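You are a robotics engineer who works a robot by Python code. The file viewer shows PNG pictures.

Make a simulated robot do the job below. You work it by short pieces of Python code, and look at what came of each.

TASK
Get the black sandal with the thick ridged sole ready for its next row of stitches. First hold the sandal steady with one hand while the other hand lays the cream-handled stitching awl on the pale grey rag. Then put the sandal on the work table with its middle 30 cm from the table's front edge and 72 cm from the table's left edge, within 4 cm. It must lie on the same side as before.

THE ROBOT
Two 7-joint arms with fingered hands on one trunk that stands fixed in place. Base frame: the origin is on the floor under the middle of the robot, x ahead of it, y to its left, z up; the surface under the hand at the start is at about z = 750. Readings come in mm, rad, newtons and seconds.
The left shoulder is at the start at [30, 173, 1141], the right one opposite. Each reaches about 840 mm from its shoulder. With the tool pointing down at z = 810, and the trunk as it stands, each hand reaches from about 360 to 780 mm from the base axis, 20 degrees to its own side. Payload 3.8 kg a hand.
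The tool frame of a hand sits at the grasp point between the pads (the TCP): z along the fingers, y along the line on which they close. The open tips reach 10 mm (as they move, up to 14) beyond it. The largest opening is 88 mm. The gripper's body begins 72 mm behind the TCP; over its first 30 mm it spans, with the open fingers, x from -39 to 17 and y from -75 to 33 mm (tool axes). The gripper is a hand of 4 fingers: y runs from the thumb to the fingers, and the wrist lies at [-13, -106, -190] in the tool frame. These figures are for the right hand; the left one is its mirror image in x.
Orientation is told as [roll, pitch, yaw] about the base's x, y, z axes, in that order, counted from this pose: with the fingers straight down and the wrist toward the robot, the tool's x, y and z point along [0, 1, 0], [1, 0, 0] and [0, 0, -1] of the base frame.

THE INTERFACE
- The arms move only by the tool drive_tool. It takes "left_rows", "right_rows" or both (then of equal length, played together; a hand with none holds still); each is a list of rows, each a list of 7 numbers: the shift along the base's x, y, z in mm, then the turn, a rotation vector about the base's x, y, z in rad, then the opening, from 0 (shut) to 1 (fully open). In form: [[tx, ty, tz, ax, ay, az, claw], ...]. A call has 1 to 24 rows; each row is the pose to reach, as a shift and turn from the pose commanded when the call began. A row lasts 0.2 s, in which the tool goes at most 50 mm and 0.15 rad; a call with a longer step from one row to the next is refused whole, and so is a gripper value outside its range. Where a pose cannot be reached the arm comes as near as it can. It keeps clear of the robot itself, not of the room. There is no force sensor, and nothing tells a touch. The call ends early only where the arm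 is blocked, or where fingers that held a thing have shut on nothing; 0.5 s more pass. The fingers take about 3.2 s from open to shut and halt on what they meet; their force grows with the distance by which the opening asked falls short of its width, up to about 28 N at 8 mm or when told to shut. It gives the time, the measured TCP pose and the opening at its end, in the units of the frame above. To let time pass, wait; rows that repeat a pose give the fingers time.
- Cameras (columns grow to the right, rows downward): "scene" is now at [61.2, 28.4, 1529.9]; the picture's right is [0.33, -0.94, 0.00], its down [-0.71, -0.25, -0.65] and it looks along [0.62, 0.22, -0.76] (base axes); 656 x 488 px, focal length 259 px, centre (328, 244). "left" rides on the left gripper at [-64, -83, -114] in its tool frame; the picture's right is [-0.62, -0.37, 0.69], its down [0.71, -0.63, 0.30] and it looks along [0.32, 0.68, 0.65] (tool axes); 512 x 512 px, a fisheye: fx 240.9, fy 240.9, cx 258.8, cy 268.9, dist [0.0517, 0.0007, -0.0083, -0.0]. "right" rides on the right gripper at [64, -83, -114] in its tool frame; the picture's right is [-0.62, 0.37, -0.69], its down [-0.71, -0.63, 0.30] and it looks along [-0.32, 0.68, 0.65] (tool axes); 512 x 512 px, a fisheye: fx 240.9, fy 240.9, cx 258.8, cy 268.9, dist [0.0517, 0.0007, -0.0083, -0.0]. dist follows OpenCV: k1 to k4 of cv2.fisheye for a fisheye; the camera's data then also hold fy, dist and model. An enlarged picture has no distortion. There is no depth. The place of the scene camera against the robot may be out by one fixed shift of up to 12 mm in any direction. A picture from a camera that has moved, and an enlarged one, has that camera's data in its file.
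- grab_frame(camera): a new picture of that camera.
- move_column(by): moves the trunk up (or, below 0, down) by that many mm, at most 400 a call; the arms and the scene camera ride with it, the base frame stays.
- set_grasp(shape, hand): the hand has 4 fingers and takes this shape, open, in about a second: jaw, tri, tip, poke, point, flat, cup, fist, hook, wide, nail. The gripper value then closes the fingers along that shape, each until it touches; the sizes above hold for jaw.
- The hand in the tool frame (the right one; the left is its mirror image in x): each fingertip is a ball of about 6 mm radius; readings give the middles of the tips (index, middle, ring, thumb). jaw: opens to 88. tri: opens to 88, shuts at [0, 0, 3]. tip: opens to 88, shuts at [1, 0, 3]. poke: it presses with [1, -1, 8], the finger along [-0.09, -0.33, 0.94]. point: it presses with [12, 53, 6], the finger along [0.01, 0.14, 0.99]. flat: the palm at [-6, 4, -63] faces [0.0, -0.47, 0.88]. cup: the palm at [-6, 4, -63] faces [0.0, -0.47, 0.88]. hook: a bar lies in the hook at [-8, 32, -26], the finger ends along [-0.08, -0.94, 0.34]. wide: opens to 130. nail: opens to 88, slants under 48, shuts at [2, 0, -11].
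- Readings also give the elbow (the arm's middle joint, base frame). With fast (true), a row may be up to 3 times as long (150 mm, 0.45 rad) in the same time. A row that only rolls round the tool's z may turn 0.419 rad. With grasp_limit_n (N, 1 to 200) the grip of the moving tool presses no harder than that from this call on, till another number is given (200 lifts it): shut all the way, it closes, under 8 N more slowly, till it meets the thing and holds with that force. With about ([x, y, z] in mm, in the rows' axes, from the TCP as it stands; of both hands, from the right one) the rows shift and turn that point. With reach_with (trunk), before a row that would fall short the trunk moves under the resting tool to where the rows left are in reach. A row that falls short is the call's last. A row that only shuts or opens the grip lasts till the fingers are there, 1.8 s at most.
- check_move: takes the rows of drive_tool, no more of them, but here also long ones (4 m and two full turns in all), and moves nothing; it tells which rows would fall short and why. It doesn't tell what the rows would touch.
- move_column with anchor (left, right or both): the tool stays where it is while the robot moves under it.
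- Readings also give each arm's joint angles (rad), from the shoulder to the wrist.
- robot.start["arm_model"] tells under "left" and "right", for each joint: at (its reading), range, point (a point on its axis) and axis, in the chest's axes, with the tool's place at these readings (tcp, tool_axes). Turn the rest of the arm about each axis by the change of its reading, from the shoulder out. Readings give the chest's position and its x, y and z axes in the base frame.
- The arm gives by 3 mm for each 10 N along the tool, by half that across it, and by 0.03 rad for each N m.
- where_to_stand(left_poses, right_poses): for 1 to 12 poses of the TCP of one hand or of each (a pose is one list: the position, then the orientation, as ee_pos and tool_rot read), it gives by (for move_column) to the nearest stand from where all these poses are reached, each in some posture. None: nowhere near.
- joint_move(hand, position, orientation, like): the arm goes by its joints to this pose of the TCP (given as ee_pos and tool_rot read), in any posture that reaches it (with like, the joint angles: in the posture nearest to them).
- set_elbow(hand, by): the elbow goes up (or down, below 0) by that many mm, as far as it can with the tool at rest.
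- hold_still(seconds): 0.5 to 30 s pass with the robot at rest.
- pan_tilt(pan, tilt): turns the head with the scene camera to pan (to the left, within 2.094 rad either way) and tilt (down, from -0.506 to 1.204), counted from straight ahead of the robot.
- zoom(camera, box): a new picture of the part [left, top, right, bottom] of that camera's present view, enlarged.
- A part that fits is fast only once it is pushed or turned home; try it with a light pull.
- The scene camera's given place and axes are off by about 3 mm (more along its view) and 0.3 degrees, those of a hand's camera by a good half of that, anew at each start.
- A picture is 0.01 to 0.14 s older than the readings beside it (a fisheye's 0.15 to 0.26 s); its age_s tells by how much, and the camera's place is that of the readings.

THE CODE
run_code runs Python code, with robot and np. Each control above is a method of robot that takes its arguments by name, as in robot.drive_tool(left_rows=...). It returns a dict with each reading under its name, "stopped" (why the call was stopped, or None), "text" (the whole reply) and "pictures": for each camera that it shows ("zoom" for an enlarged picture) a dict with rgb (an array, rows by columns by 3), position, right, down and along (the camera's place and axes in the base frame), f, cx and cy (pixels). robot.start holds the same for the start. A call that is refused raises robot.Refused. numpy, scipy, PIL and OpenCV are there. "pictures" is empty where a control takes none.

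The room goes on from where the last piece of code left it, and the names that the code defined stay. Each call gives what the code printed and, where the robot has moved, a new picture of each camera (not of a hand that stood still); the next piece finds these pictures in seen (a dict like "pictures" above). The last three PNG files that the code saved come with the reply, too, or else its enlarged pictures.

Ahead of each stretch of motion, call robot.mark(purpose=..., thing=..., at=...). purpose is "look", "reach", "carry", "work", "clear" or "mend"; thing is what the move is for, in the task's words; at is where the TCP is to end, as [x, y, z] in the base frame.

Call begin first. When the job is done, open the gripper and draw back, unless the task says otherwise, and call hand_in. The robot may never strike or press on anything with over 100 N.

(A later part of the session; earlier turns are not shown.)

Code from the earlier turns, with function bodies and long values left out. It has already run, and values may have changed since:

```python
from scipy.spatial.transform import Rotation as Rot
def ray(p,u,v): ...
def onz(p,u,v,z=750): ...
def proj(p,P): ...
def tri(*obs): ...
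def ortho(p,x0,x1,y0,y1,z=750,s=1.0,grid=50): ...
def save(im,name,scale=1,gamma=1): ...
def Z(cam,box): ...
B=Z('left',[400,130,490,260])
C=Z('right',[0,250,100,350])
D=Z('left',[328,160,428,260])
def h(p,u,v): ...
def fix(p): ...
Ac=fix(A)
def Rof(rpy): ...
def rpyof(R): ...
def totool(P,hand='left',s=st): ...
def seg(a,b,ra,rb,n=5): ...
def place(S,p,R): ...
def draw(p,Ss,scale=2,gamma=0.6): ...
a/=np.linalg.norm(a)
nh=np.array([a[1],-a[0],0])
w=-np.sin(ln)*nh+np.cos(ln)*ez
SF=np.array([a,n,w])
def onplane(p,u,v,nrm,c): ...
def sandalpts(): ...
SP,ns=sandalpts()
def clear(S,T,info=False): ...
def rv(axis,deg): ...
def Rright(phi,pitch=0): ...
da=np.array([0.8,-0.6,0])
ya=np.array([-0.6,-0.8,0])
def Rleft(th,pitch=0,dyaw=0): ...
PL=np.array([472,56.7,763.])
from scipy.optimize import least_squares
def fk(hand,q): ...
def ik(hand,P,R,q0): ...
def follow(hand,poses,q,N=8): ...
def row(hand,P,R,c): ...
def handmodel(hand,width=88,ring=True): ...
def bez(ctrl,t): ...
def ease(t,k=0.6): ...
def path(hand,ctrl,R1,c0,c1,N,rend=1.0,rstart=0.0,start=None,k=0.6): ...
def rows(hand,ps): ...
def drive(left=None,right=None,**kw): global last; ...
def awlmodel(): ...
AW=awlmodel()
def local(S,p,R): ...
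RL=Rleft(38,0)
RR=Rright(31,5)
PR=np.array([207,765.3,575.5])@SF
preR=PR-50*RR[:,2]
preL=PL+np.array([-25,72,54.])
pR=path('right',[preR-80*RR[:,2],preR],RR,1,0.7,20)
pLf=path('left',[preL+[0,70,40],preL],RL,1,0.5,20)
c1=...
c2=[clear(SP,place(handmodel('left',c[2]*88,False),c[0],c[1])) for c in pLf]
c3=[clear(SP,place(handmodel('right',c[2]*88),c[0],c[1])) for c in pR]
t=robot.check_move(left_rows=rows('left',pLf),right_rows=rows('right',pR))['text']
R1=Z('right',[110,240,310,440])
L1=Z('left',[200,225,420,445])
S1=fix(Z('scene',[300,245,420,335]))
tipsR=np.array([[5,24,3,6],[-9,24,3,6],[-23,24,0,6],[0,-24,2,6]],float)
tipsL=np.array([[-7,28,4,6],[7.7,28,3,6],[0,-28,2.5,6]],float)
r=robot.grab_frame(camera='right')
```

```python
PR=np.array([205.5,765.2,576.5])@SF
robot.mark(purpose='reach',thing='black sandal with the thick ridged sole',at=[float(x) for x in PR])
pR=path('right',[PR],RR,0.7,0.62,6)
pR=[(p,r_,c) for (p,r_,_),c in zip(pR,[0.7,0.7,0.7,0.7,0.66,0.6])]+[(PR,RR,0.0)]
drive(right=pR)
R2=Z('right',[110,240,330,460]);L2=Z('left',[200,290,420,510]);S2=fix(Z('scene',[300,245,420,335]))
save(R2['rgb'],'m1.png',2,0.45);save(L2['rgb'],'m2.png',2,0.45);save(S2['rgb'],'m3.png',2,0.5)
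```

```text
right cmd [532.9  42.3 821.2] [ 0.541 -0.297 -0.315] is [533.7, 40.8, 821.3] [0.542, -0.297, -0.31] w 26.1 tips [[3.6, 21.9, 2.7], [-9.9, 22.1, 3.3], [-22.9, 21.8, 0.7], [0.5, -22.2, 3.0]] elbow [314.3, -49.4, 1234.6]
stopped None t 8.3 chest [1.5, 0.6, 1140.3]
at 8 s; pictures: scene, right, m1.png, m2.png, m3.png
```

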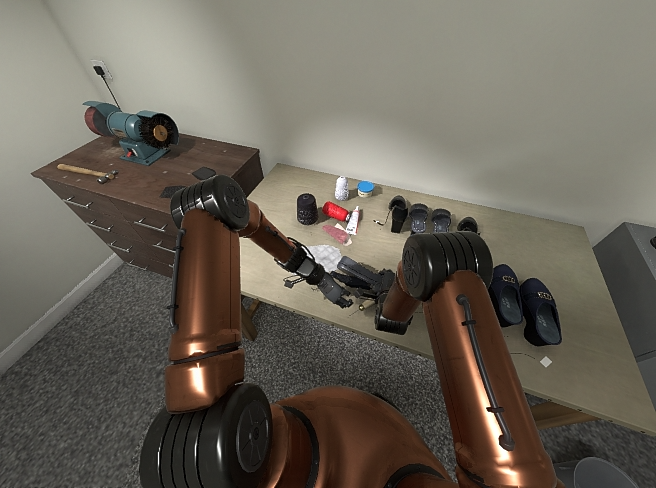

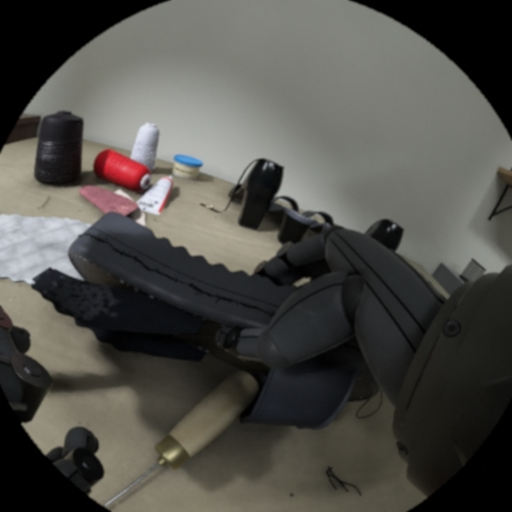

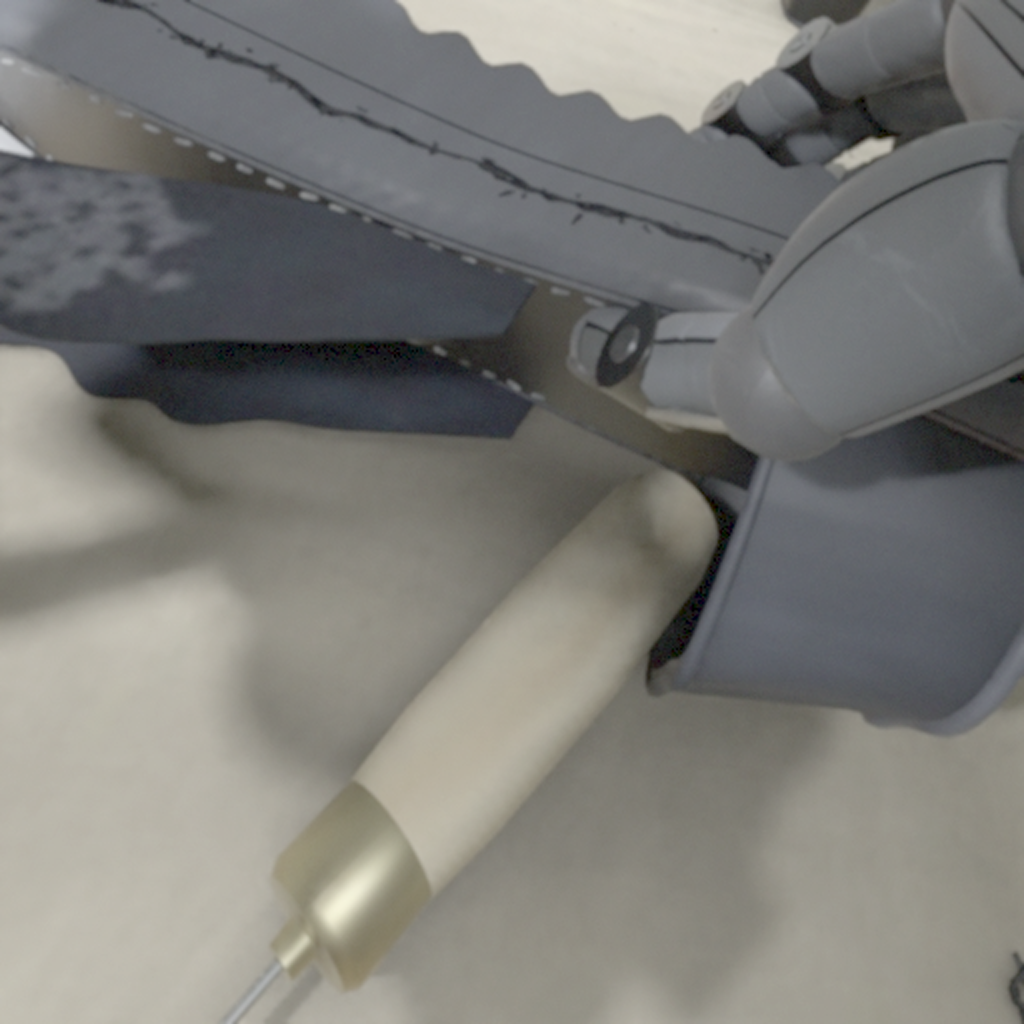

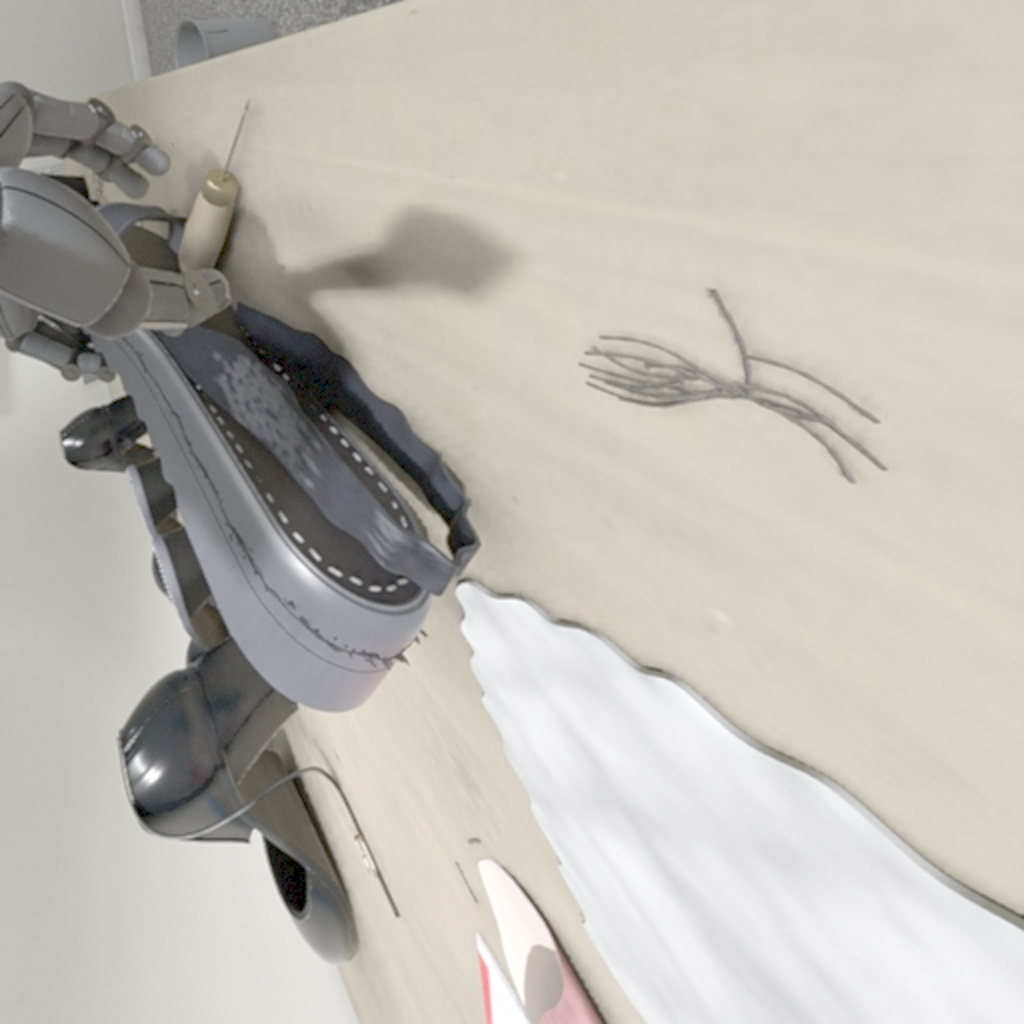

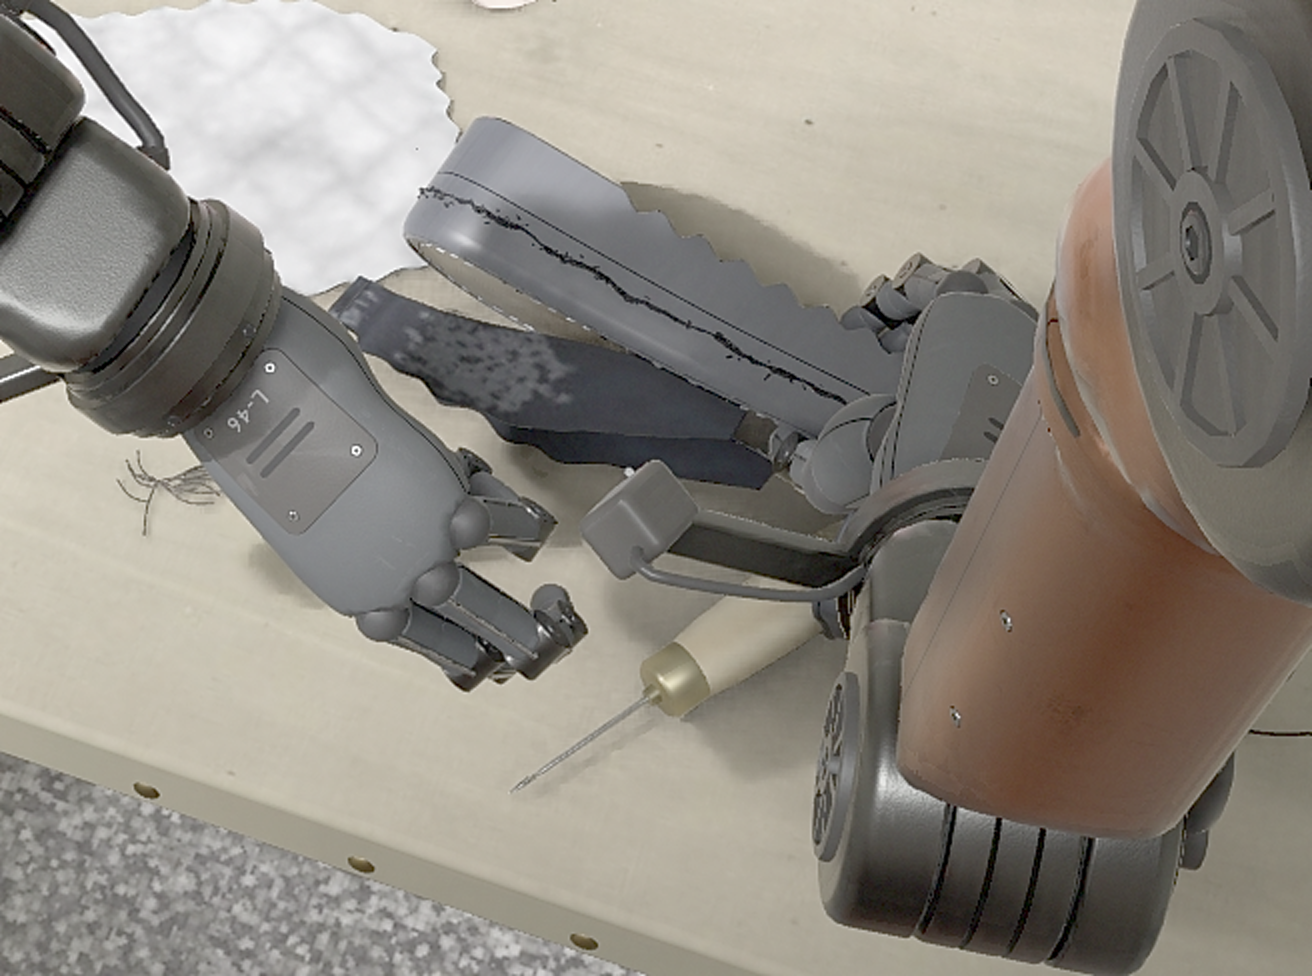

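```python
feat={'sx':(537,89,824),'hc':(509.2,66.9,814.2),'t1':(546.7,197.6,781),'t2':(530,202.2,782),'s4':(549.2,127.1,823),'ap':(473.4,29.5,800),'p249':(559,79.8,832.7),'p234':(554,65.6,835.6)}
X,res=tri(h(R1,441,514),h(D,899,347),h(Ac,700,582));print('low corner',X,res);feat['lc']=tuple(X)
MID=np.array([538,62,787.])
def fitpose(obs,x0=np.zeros(6)):
    def f(x):
        R=Rot.from_rotvec(x[3:]).as_matrix();o=[]
        for k,(p,u,v) in obs:
            P=R@(np.array(feat[k])-MID)+MID+x[:3];oo,d=ray(p,u,v);o+=list(np.cross(P-oo,d))
        return o
    s=least_squares(f,x0);print('shift',s.x[:3].round(1),'rot deg about a,nh,z',np.degrees([s.x[3:]@a,s.x[3:]@nh,s.x[5]]).round(1),'res',np.linalg.norm(s.fun.reshape(-1,3),axis=1).round(1));return s.x
x1=fitpose([('sx',h(R2,433,148)),('sx',h(S2,690,324)),('hc',h(R2,503,333)),('hc',h(S2,735,441)),('t1',h(S2,360,277)),('t2',h(S2,329,314)),('s4',h(R2,250,49)),('s4',h(S2,566,249)),('ap',h(R2,683,688)),('p249',h(R2,588,91)),('p249',h(S2,742,261)),('p234',h(R2,660,115)),('p234',h(S2,783,284)),('lc',h(R2,511,436)),('lc',h(S2,757,488))])
def moved(S,x): return np.c_[(S[:,:3]-MID)@Rot.from_rotvec(x[3:]).as_matrix().T+MID+x[:3],S[:,3]]
SP1=moved(SP,x1)
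print('needle root',tri(h(R2,281,962),h(S2,648,698),h(L2,225,174)),tri(h(R2,281,962),h(L2,225,174)),tri(h(B,462,793),h(L2,225,174)))
print('tip',tri(h(S2,511,793),h(L2,249,98)),tri(h(B,531,998),h(L2,249,98)))
print('handle',onz(*h(R2,440,790),763),onz(*h(R2,600,600),766))
HRm=place(handmodel('right',33),np.array(last['right_ee_pos']),RR)
PL=np.array([471.3,56.3,763.0])
pin=path('left',[PL-42*RL[:,2]+[0,0,14],PL-20*RL[:,2]+[0,0,10],PL],RL,0.5,0.5,10)
for nm,T in (('hand',HRm),('sandal',SP1),('awl',AW)): print(' in',nm,[clear(place(handmodel('left',44,False),c[0],c[1]),T) for c in pin])
print(robot.check_move(left_rows=rows('left',pin))['text'])
```

```text
low corner [537.6  55.7 752.3] [0.8, 0.4, 0.9]
shift [-4.1 -1.2  5.6] rot deg about a,nh,z [ 1.9  2.  -1.6] res [ 1.2  2.9  2.3  2.1  1.5  2.6  2.4  7.3  2.4 11.5  3.4 11.2  3.9  1.2  2.9]
needle root (array([450.4,  71.3, 760.7]), [1.5, 1.5, 0.5]) (array([450.6,  69.8, 759.7]), [0.3, 0.3]) (array([450.3,  72.6, 761.4]), [0.7, 0.7])
tip (array([409.5, 102.6, 758.8]), [0.3, 0.3]) (array([410.5, 102.9, 759.4]), [0.7, 0.7])
handle [469.597  54.781 763.   ] [499.298  33.684 766.   ]
 in hand [35.1, 30.2, 26.0, 24.9, 25.6, 30.1, 33.3, 32.9, 32.3, 32.6]
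 in sandal [34.3, 33.0, 32.1, 31.3, 24.2, 16.4, 12.4, 8.2, 2.9, 0.2]
 in awl [47.2, 44.2, 38.1, 31.9, 26.1, 20.7, 15.2, 10.9, 8.1, 6.8]
every row is in reach
left fingertips at the last pose, as now bent (base frame): [[453.0, 35.0, 756.0], [461.0, 28.0, 766.0], [466.0, 67.0, 813.0], [491.0, 77.0, 761.0]]
at 8 s; pictures: scene
```

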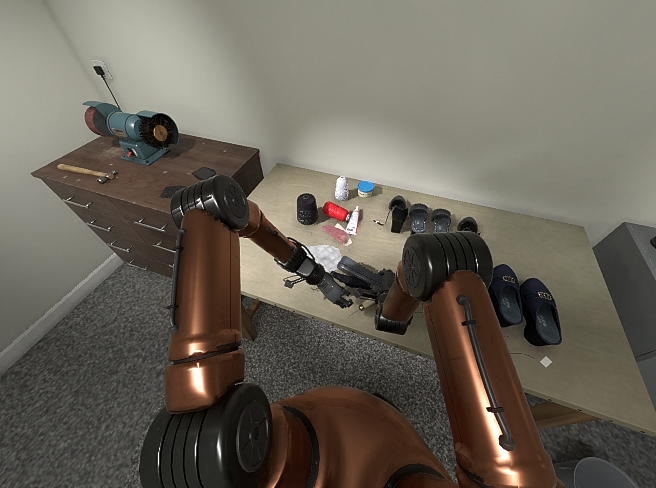

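```python
x1=fitpose([('sx',h(R2,433,148)),('sx',h(S2,690,324)),('hc',h(R2,503,333)),('hc',h(S2,735,441)),('t1',h(S2,360,277)),('t2',h(S2,329,314)),('s4',h(R2,250,49)),('s4',h(S2,566,249)),('ap',h(R2,683,688)),('p249',h(R2,520,63)),('p249',h(S2,742,261)),('p234',h(R2,588,91)),('p234',h(S2,783,284)),('lc',h(R2,511,436)),('lc',h(S2,757,488))])
SP1=moved(SP,x1)
PL=np.array([470.0,56.3,765.3])
pin=path('left',[PL-42*RL[:,2]+[0,0,12],PL-20*RL[:,2]+[0,0,8],PL],RL,0.5,0.5,10)
for nm,T in (('hand',HRm),('sandal',SP1),('awl',AW)): print(' in',nm,[clear(place(handmodel('left',44,False),c[0],c[1]),T) for c in pin])
Hm=place(handmodel('left',44,False),PL,RL);c=clear(Hm,SP1,1);print(c,Hm[c[1]],SP1[c[2]])
save(draw(R2,[(Hm[12:36],(0,255,0)),(SP1[ns+270:ns+300],(255,0,0))],gamma=0.45),'m1.png')
save(draw(L1,[(SP[ns+270:ns+300],(255,0,0))],gamma=0.45),'m2.png')
```

```text
shift [-1.2  0.3  3.1] rot deg about a,nh,z [ 2.1 -0.1 -1.6] res [1.3 0.3 0.9 0.7 1.  1.6 2.4 5.3 1.1 0.6 0.5 0.5 1.2 0.9 2.7]
 in hand [35.1, 30.2, 25.9, 24.5, 24.9, 28.9, 34.1, 33.5, 32.5, 32.6]
 in sandal [37.7, 36.5, 35.5, 34.4, 27.1, 19.9, 16.0, 12.1, 6.6, 3.7]
 in awl [47.3, 44.4, 38.7, 32.8, 27.2, 22.2, 16.8, 11.3, 7.8, 6.5]
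(np.float64(3.7), 32, 4108) [460.245  38.616 805.563   8.   ] [471.731  36.959 804.485   0.   ]
at 8 s; pictures: m1.png, m2.png
```

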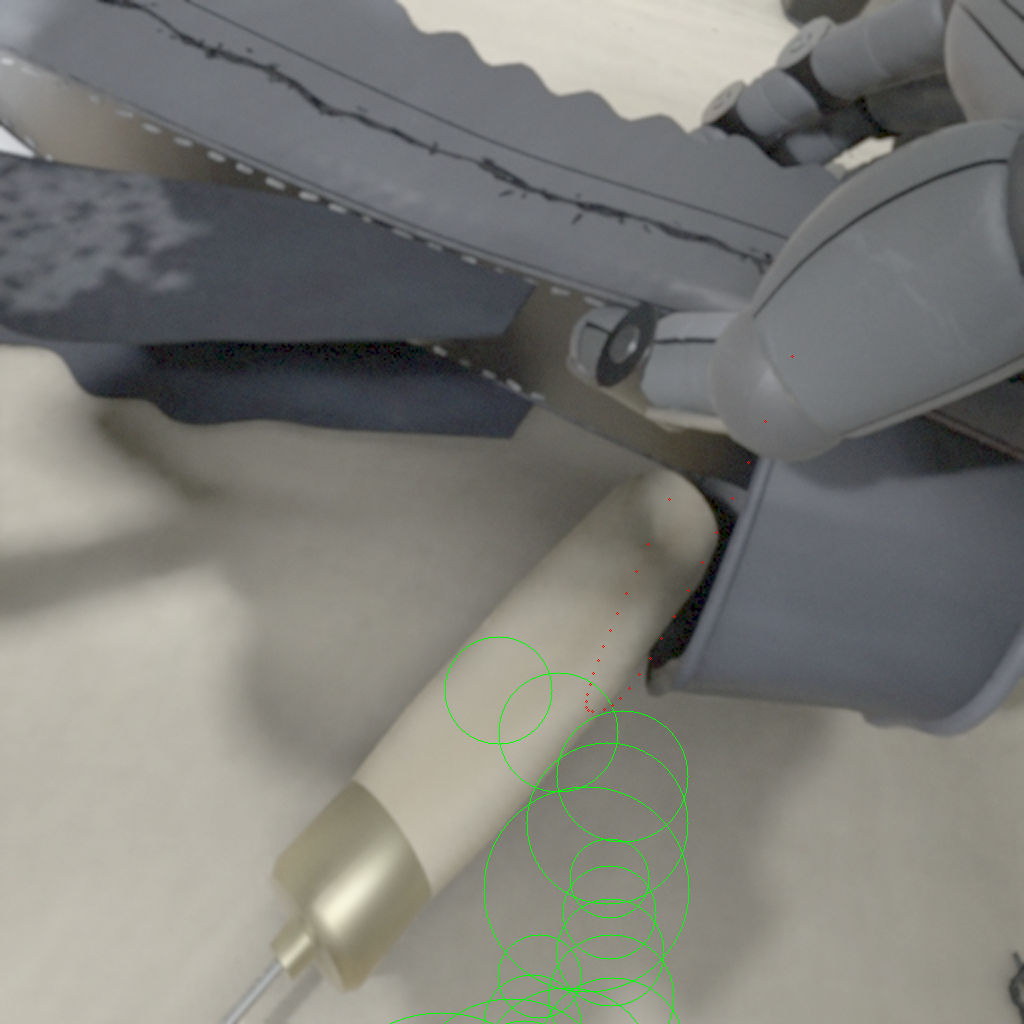

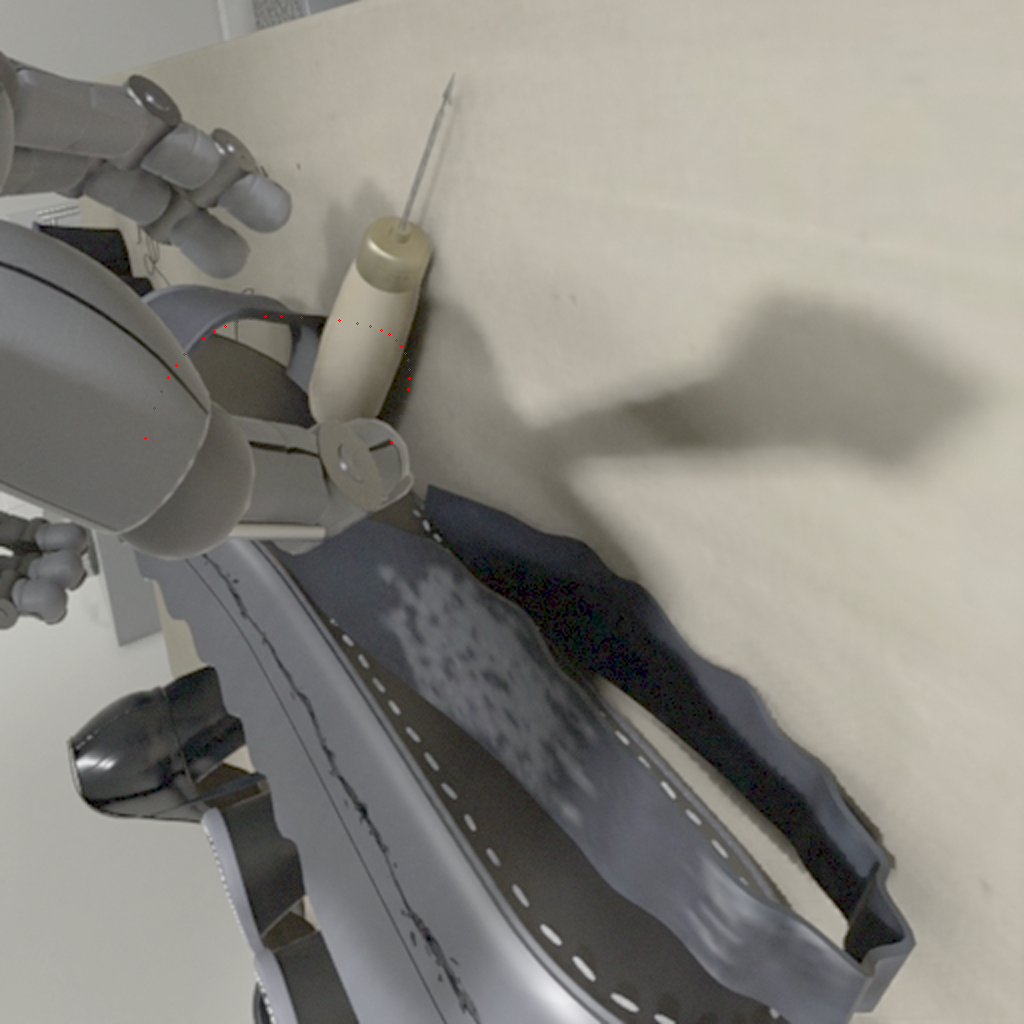

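```python
PL=np.array([472.6,54.2,765.6])
pin=path('left',[PL-42*RL[:,2]+[0,0,12],PL-20*RL[:,2]+[0,0,8],PL],RL,0.5,0.5,10)
robot.mark(purpose='reach',thing='cream-handled stitching awl',at=[float(x) for x in PL])
drive(left=pin)
print(last['right_ee_pos'],last['right_gripper_width'])
R3=Z('right',[90,290,310,510]);L3=Z('left',[180,220,360,400])
save(R3['rgb'],'m1.png',2,0.45);save(L3['rgb'],'m2.png',2,0.45)
```

```text
left cmd [472.6  54.2 765.6] [ 0.663 -0.    -2.214] is [474.2, 53.1, 765.7] [0.662, 0.002, -2.217] w 44.3 tips [[-7.2, 28.1, 4.3], [7.7, 28.3, 3.0], [21.4, -5.6, -46.0], [0.1, -28.4, 2.5]] elbow [329.6, 288.1, 1183.5]
stopped None t 10.7 chest [1.4, 0.5, 1140.4]
[533.5, 40.7, 821.3] 25.6
at 11 s; pictures: scene, left, m1.png, m2.png
```

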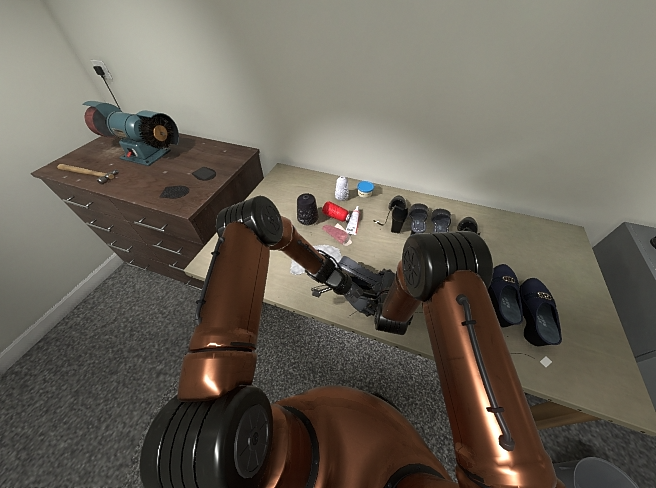

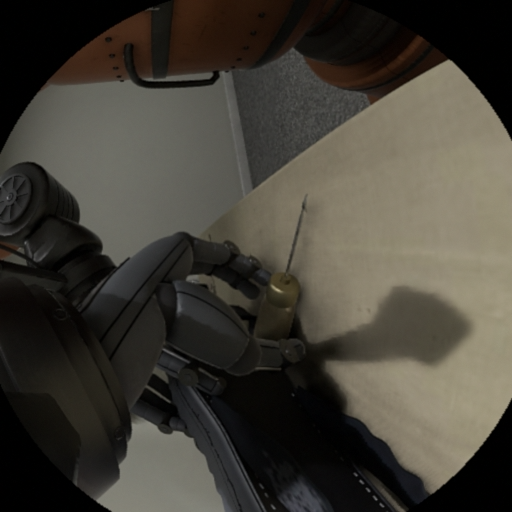

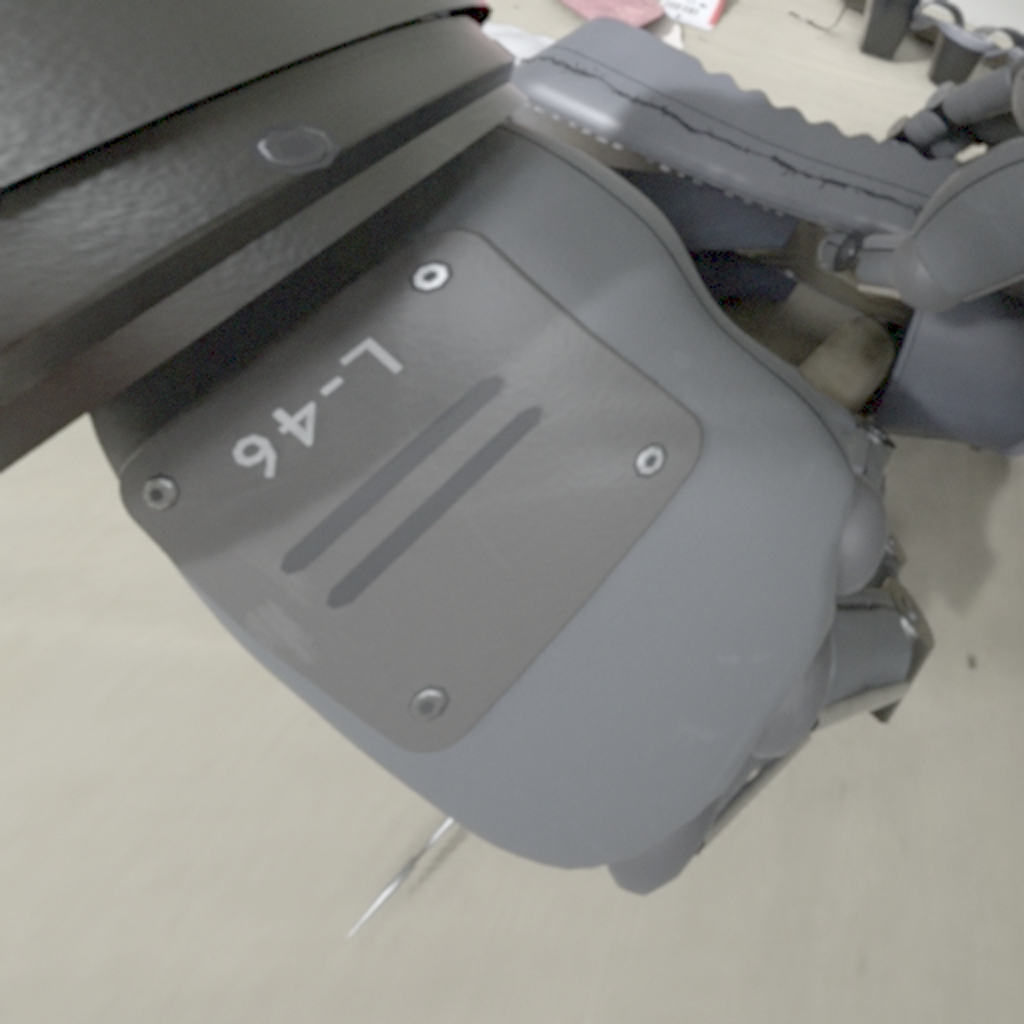

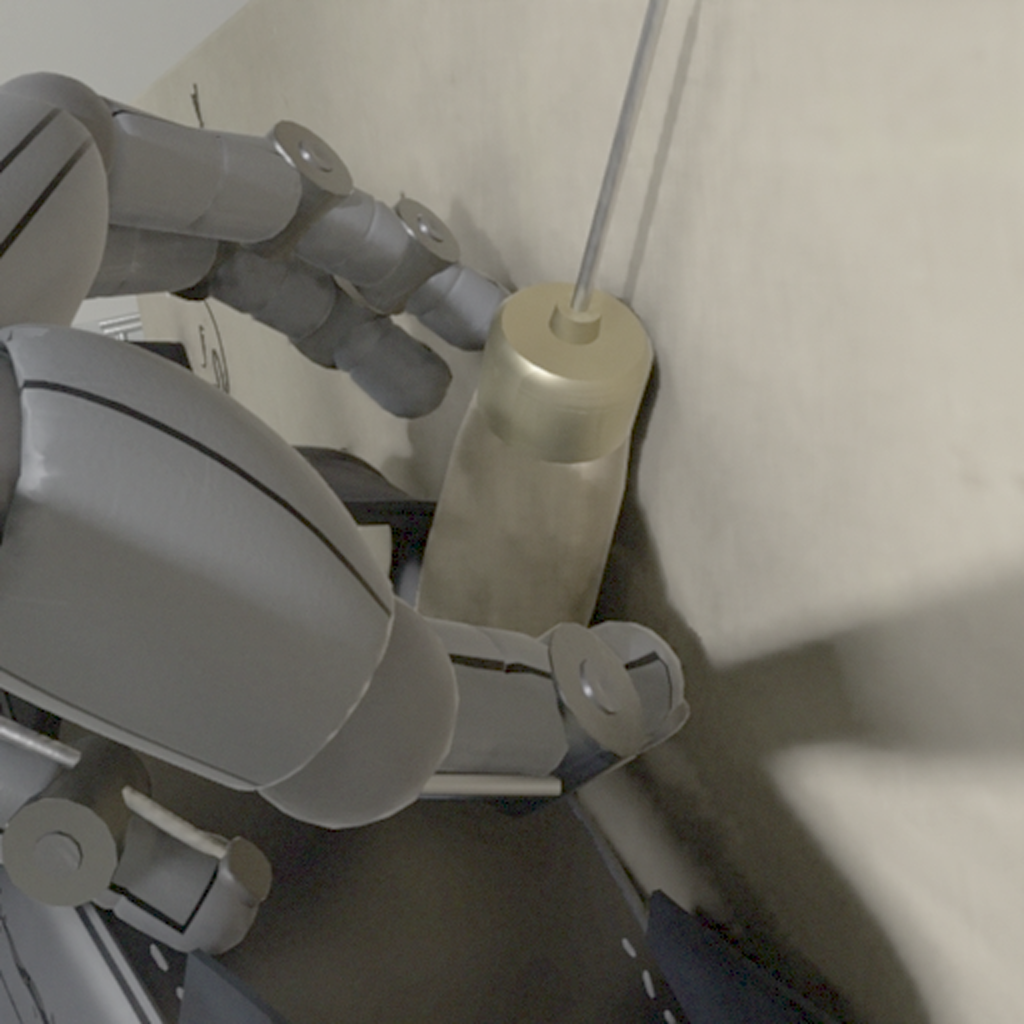

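```python
drive(left=[(PL,RL,0.0)],grasp_limit_n=15)
print(last['right_ee_pos'],last['right_gripper_width'])
L4=Z('left',[180,180,380,380])
save(L4['rgb'],'m2.png',2,0.45)
```

```text
left cmd [472.6  54.2 765.6] [ 0.663 -0.    -2.214] is [474.4, 53.2, 765.3] [0.662, 0.002, -2.217] w 15.6 tips [[-6.8, 11.8, 4.6], [7.1, 13.1, 2.6], [21.3, -6.6, -50.3], [0.1, -15.9, 2.2]] elbow [329.6, 288.1, 1183.5]
stopped None t 12.6 chest [1.4, 0.6, 1140.4]
[533.4, 40.8, 821.3] 25.6
at 13 s; pictures: scene, left, m2.png
```

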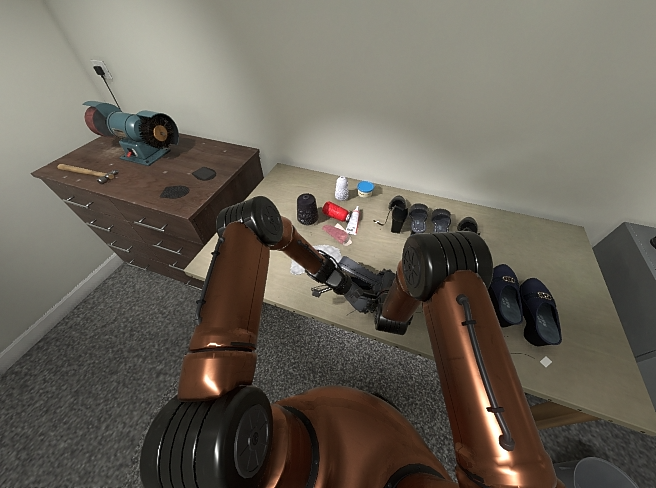

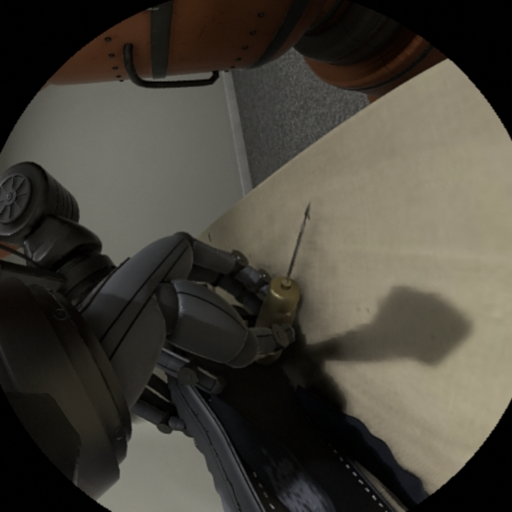

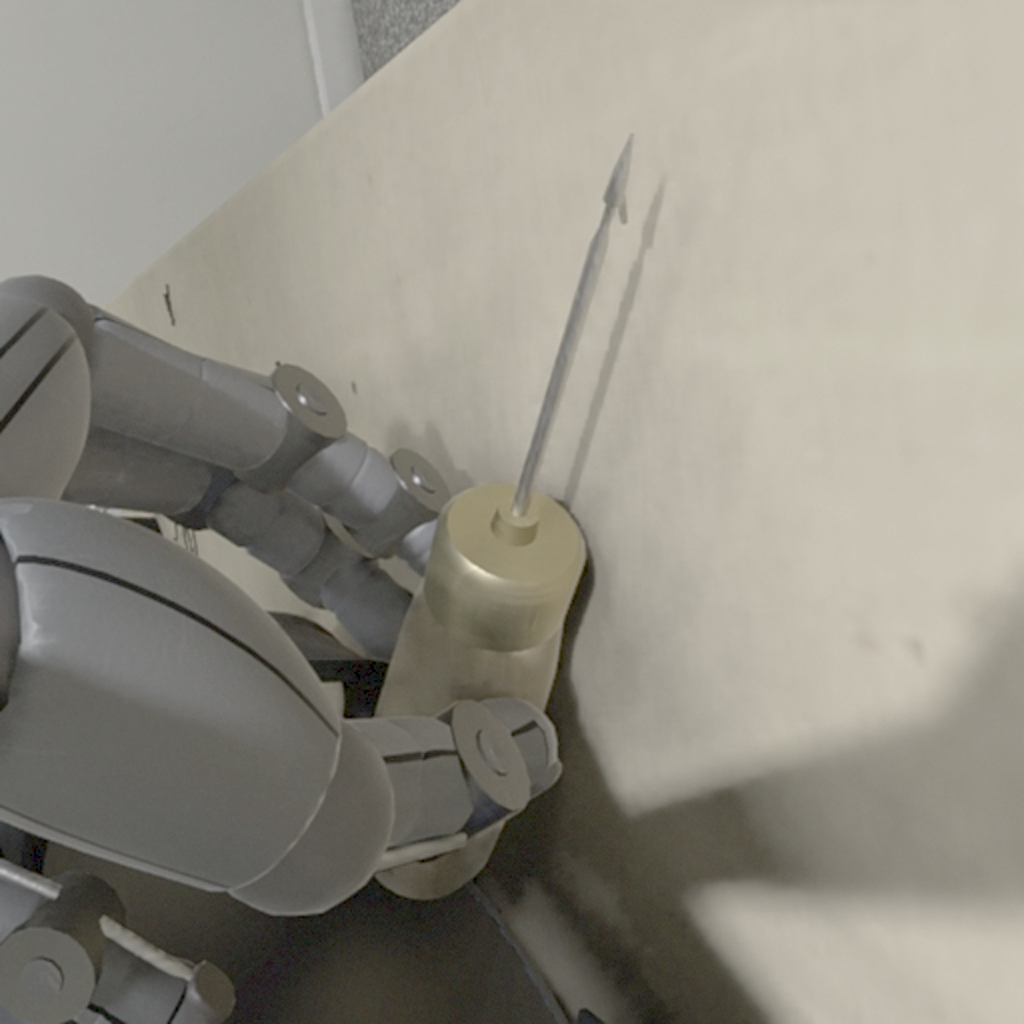

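```python
L5=Z('left',[225,260,335,370])
Pm=np.array(last['left_ee_pos']);Rm=Rof(last['left_tool_rot'])
T=place(np.c_[np.array(last['left_fingertips']),[6]*4],Pm,Rm);print(T)
save(draw(L5,[(T,(0,255,0))],gamma=0.4),'m1.png')
save(draw(L5,[(T,(0,255,0)),(AW,(255,0,0))],gamma=0.4),'m2.png')
for z in (758,760,762):
    print(z,'before root',onz(*h(L3,580,305),z),'after root',onz(*h(L4,519,510),z),'tip',onz(*h(L4,632,135),z))
# handle width from the right camera's top view
for p_,q_ in [((275,875),(355,985)),((357,782),(432,895)),((400,715),(495,832)),((480,625),(570,745)),((560,545),(650,640))]:
    u=onz(*h(R2,*p_),762);v=onz(*h(R2,*q_),762);print(((u+v)/2).round(1),abs((u-v)@ya).round(1))
```

```text
[[465.279  45.319 757.468   6.   ]
 [472.256  38.403 767.587   6.   ]
 [467.039  66.887 818.081   6.   ]
 [485.119  65.035 763.658   6.   ]]
758 before root [450.989  68.64  758.   ] after root [454.22   69.283 758.   ] tip [415.206 106.415 758.   ]
760 before root [450.191  72.97  760.   ] after root [453.306  73.631 760.   ] tip [415.663 109.459 760.   ]
762 before root [449.394  77.3   762.   ] after root [452.391  77.98  762.   ] tip [416.119 112.502 762.   ]
[453.8  67.  762. ] 17.1
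[463.9  59.8 762. ] 18.4
[472.2  54.3 762. ] 22.3
[485.7  44.6 762. ] 24.5
[503.   32.1 762. ] 24.4
at 13 s; pictures: m1.png, m2.png
```

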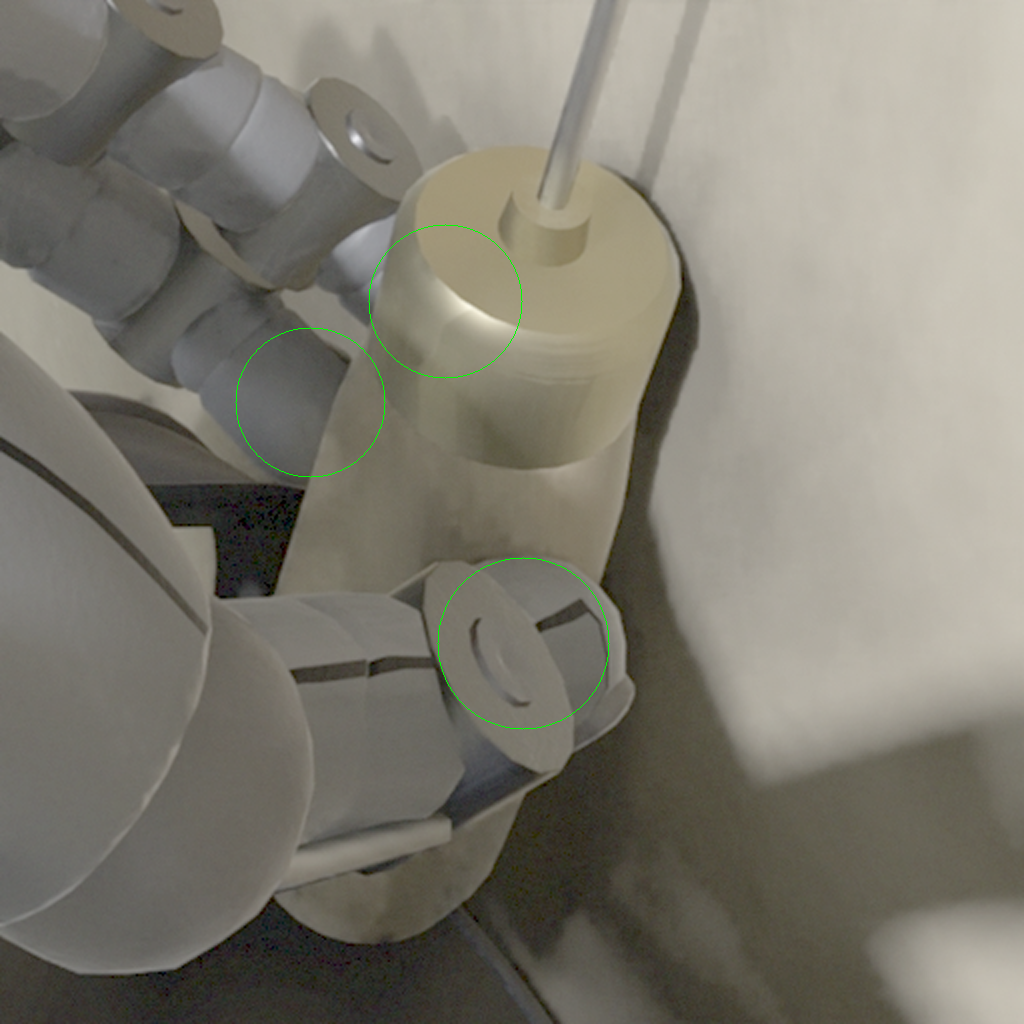

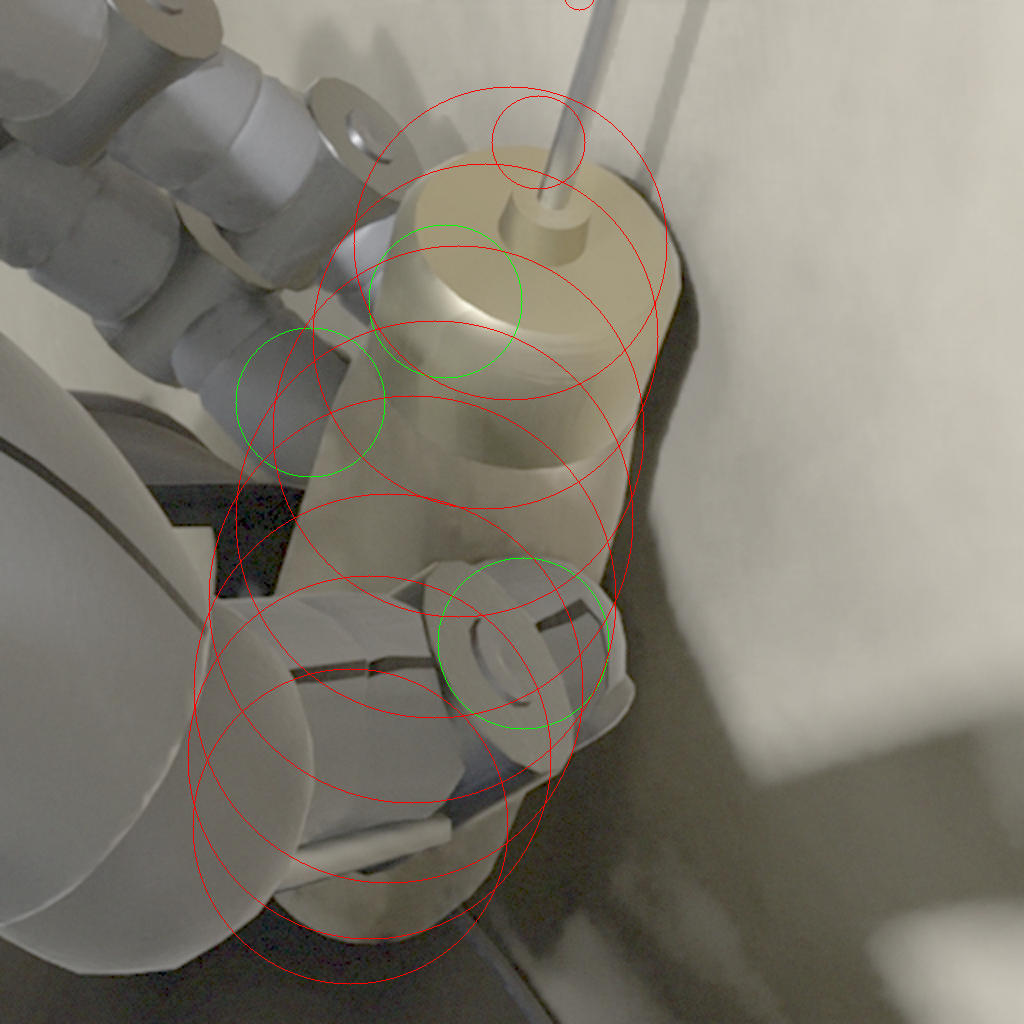

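```python
PLr=np.array([597,286,768.])
robot.mark(purpose='carry',thing='cream-handled stitching awl',at=[float(x) for x in PLr])
Pmid=np.array([432,102,778.])
pout=path('left',[PL-12*da+[0,0,4],PL-42*da+[0,0,6],Pmid],RL,0,0,7)
print([clear(place(handmodel('left',20,False),c[0],c[1]),HRm) for c in pout])
drive(left=pout)
print(last['right_ee_pos'],last['right_gripper_width'])
L6=Z('left',[180,180,380,380]);S3=fix(Z('scene',[280,235,410,332]));R4=Z('right',[0,280,220,500])
save(L6['rgb'],'m1.png',2,0.45);save(S3['rgb'],'m2.png',2,0.6);save(R4['rgb'],'m3.png',2,0.5)
```

```text
[33.7, 40.8, 47.5, 49.5, 51.4, 53.4, 54.7]
left cmd [432. 102. 778.] [ 0.663 -0.    -2.214] is [432.3, 102.2, 777.6] [0.662, 0.002, -2.217] w 14.6 tips [[-8.6, 12.4, 3.9], [7.7, 12.4, 2.4], [21.1, -4.0, -55.3], [0.1, -15.9, 2.2]] elbow [307.2, 329.5, 1204.5]
stopped None t 14.4 chest [1.3, 0.6, 1140.4]
[533.4, 40.8, 821.4] 25.6
at 14 s; pictures: scene, left, m1.png, m2.png, m3.png
```

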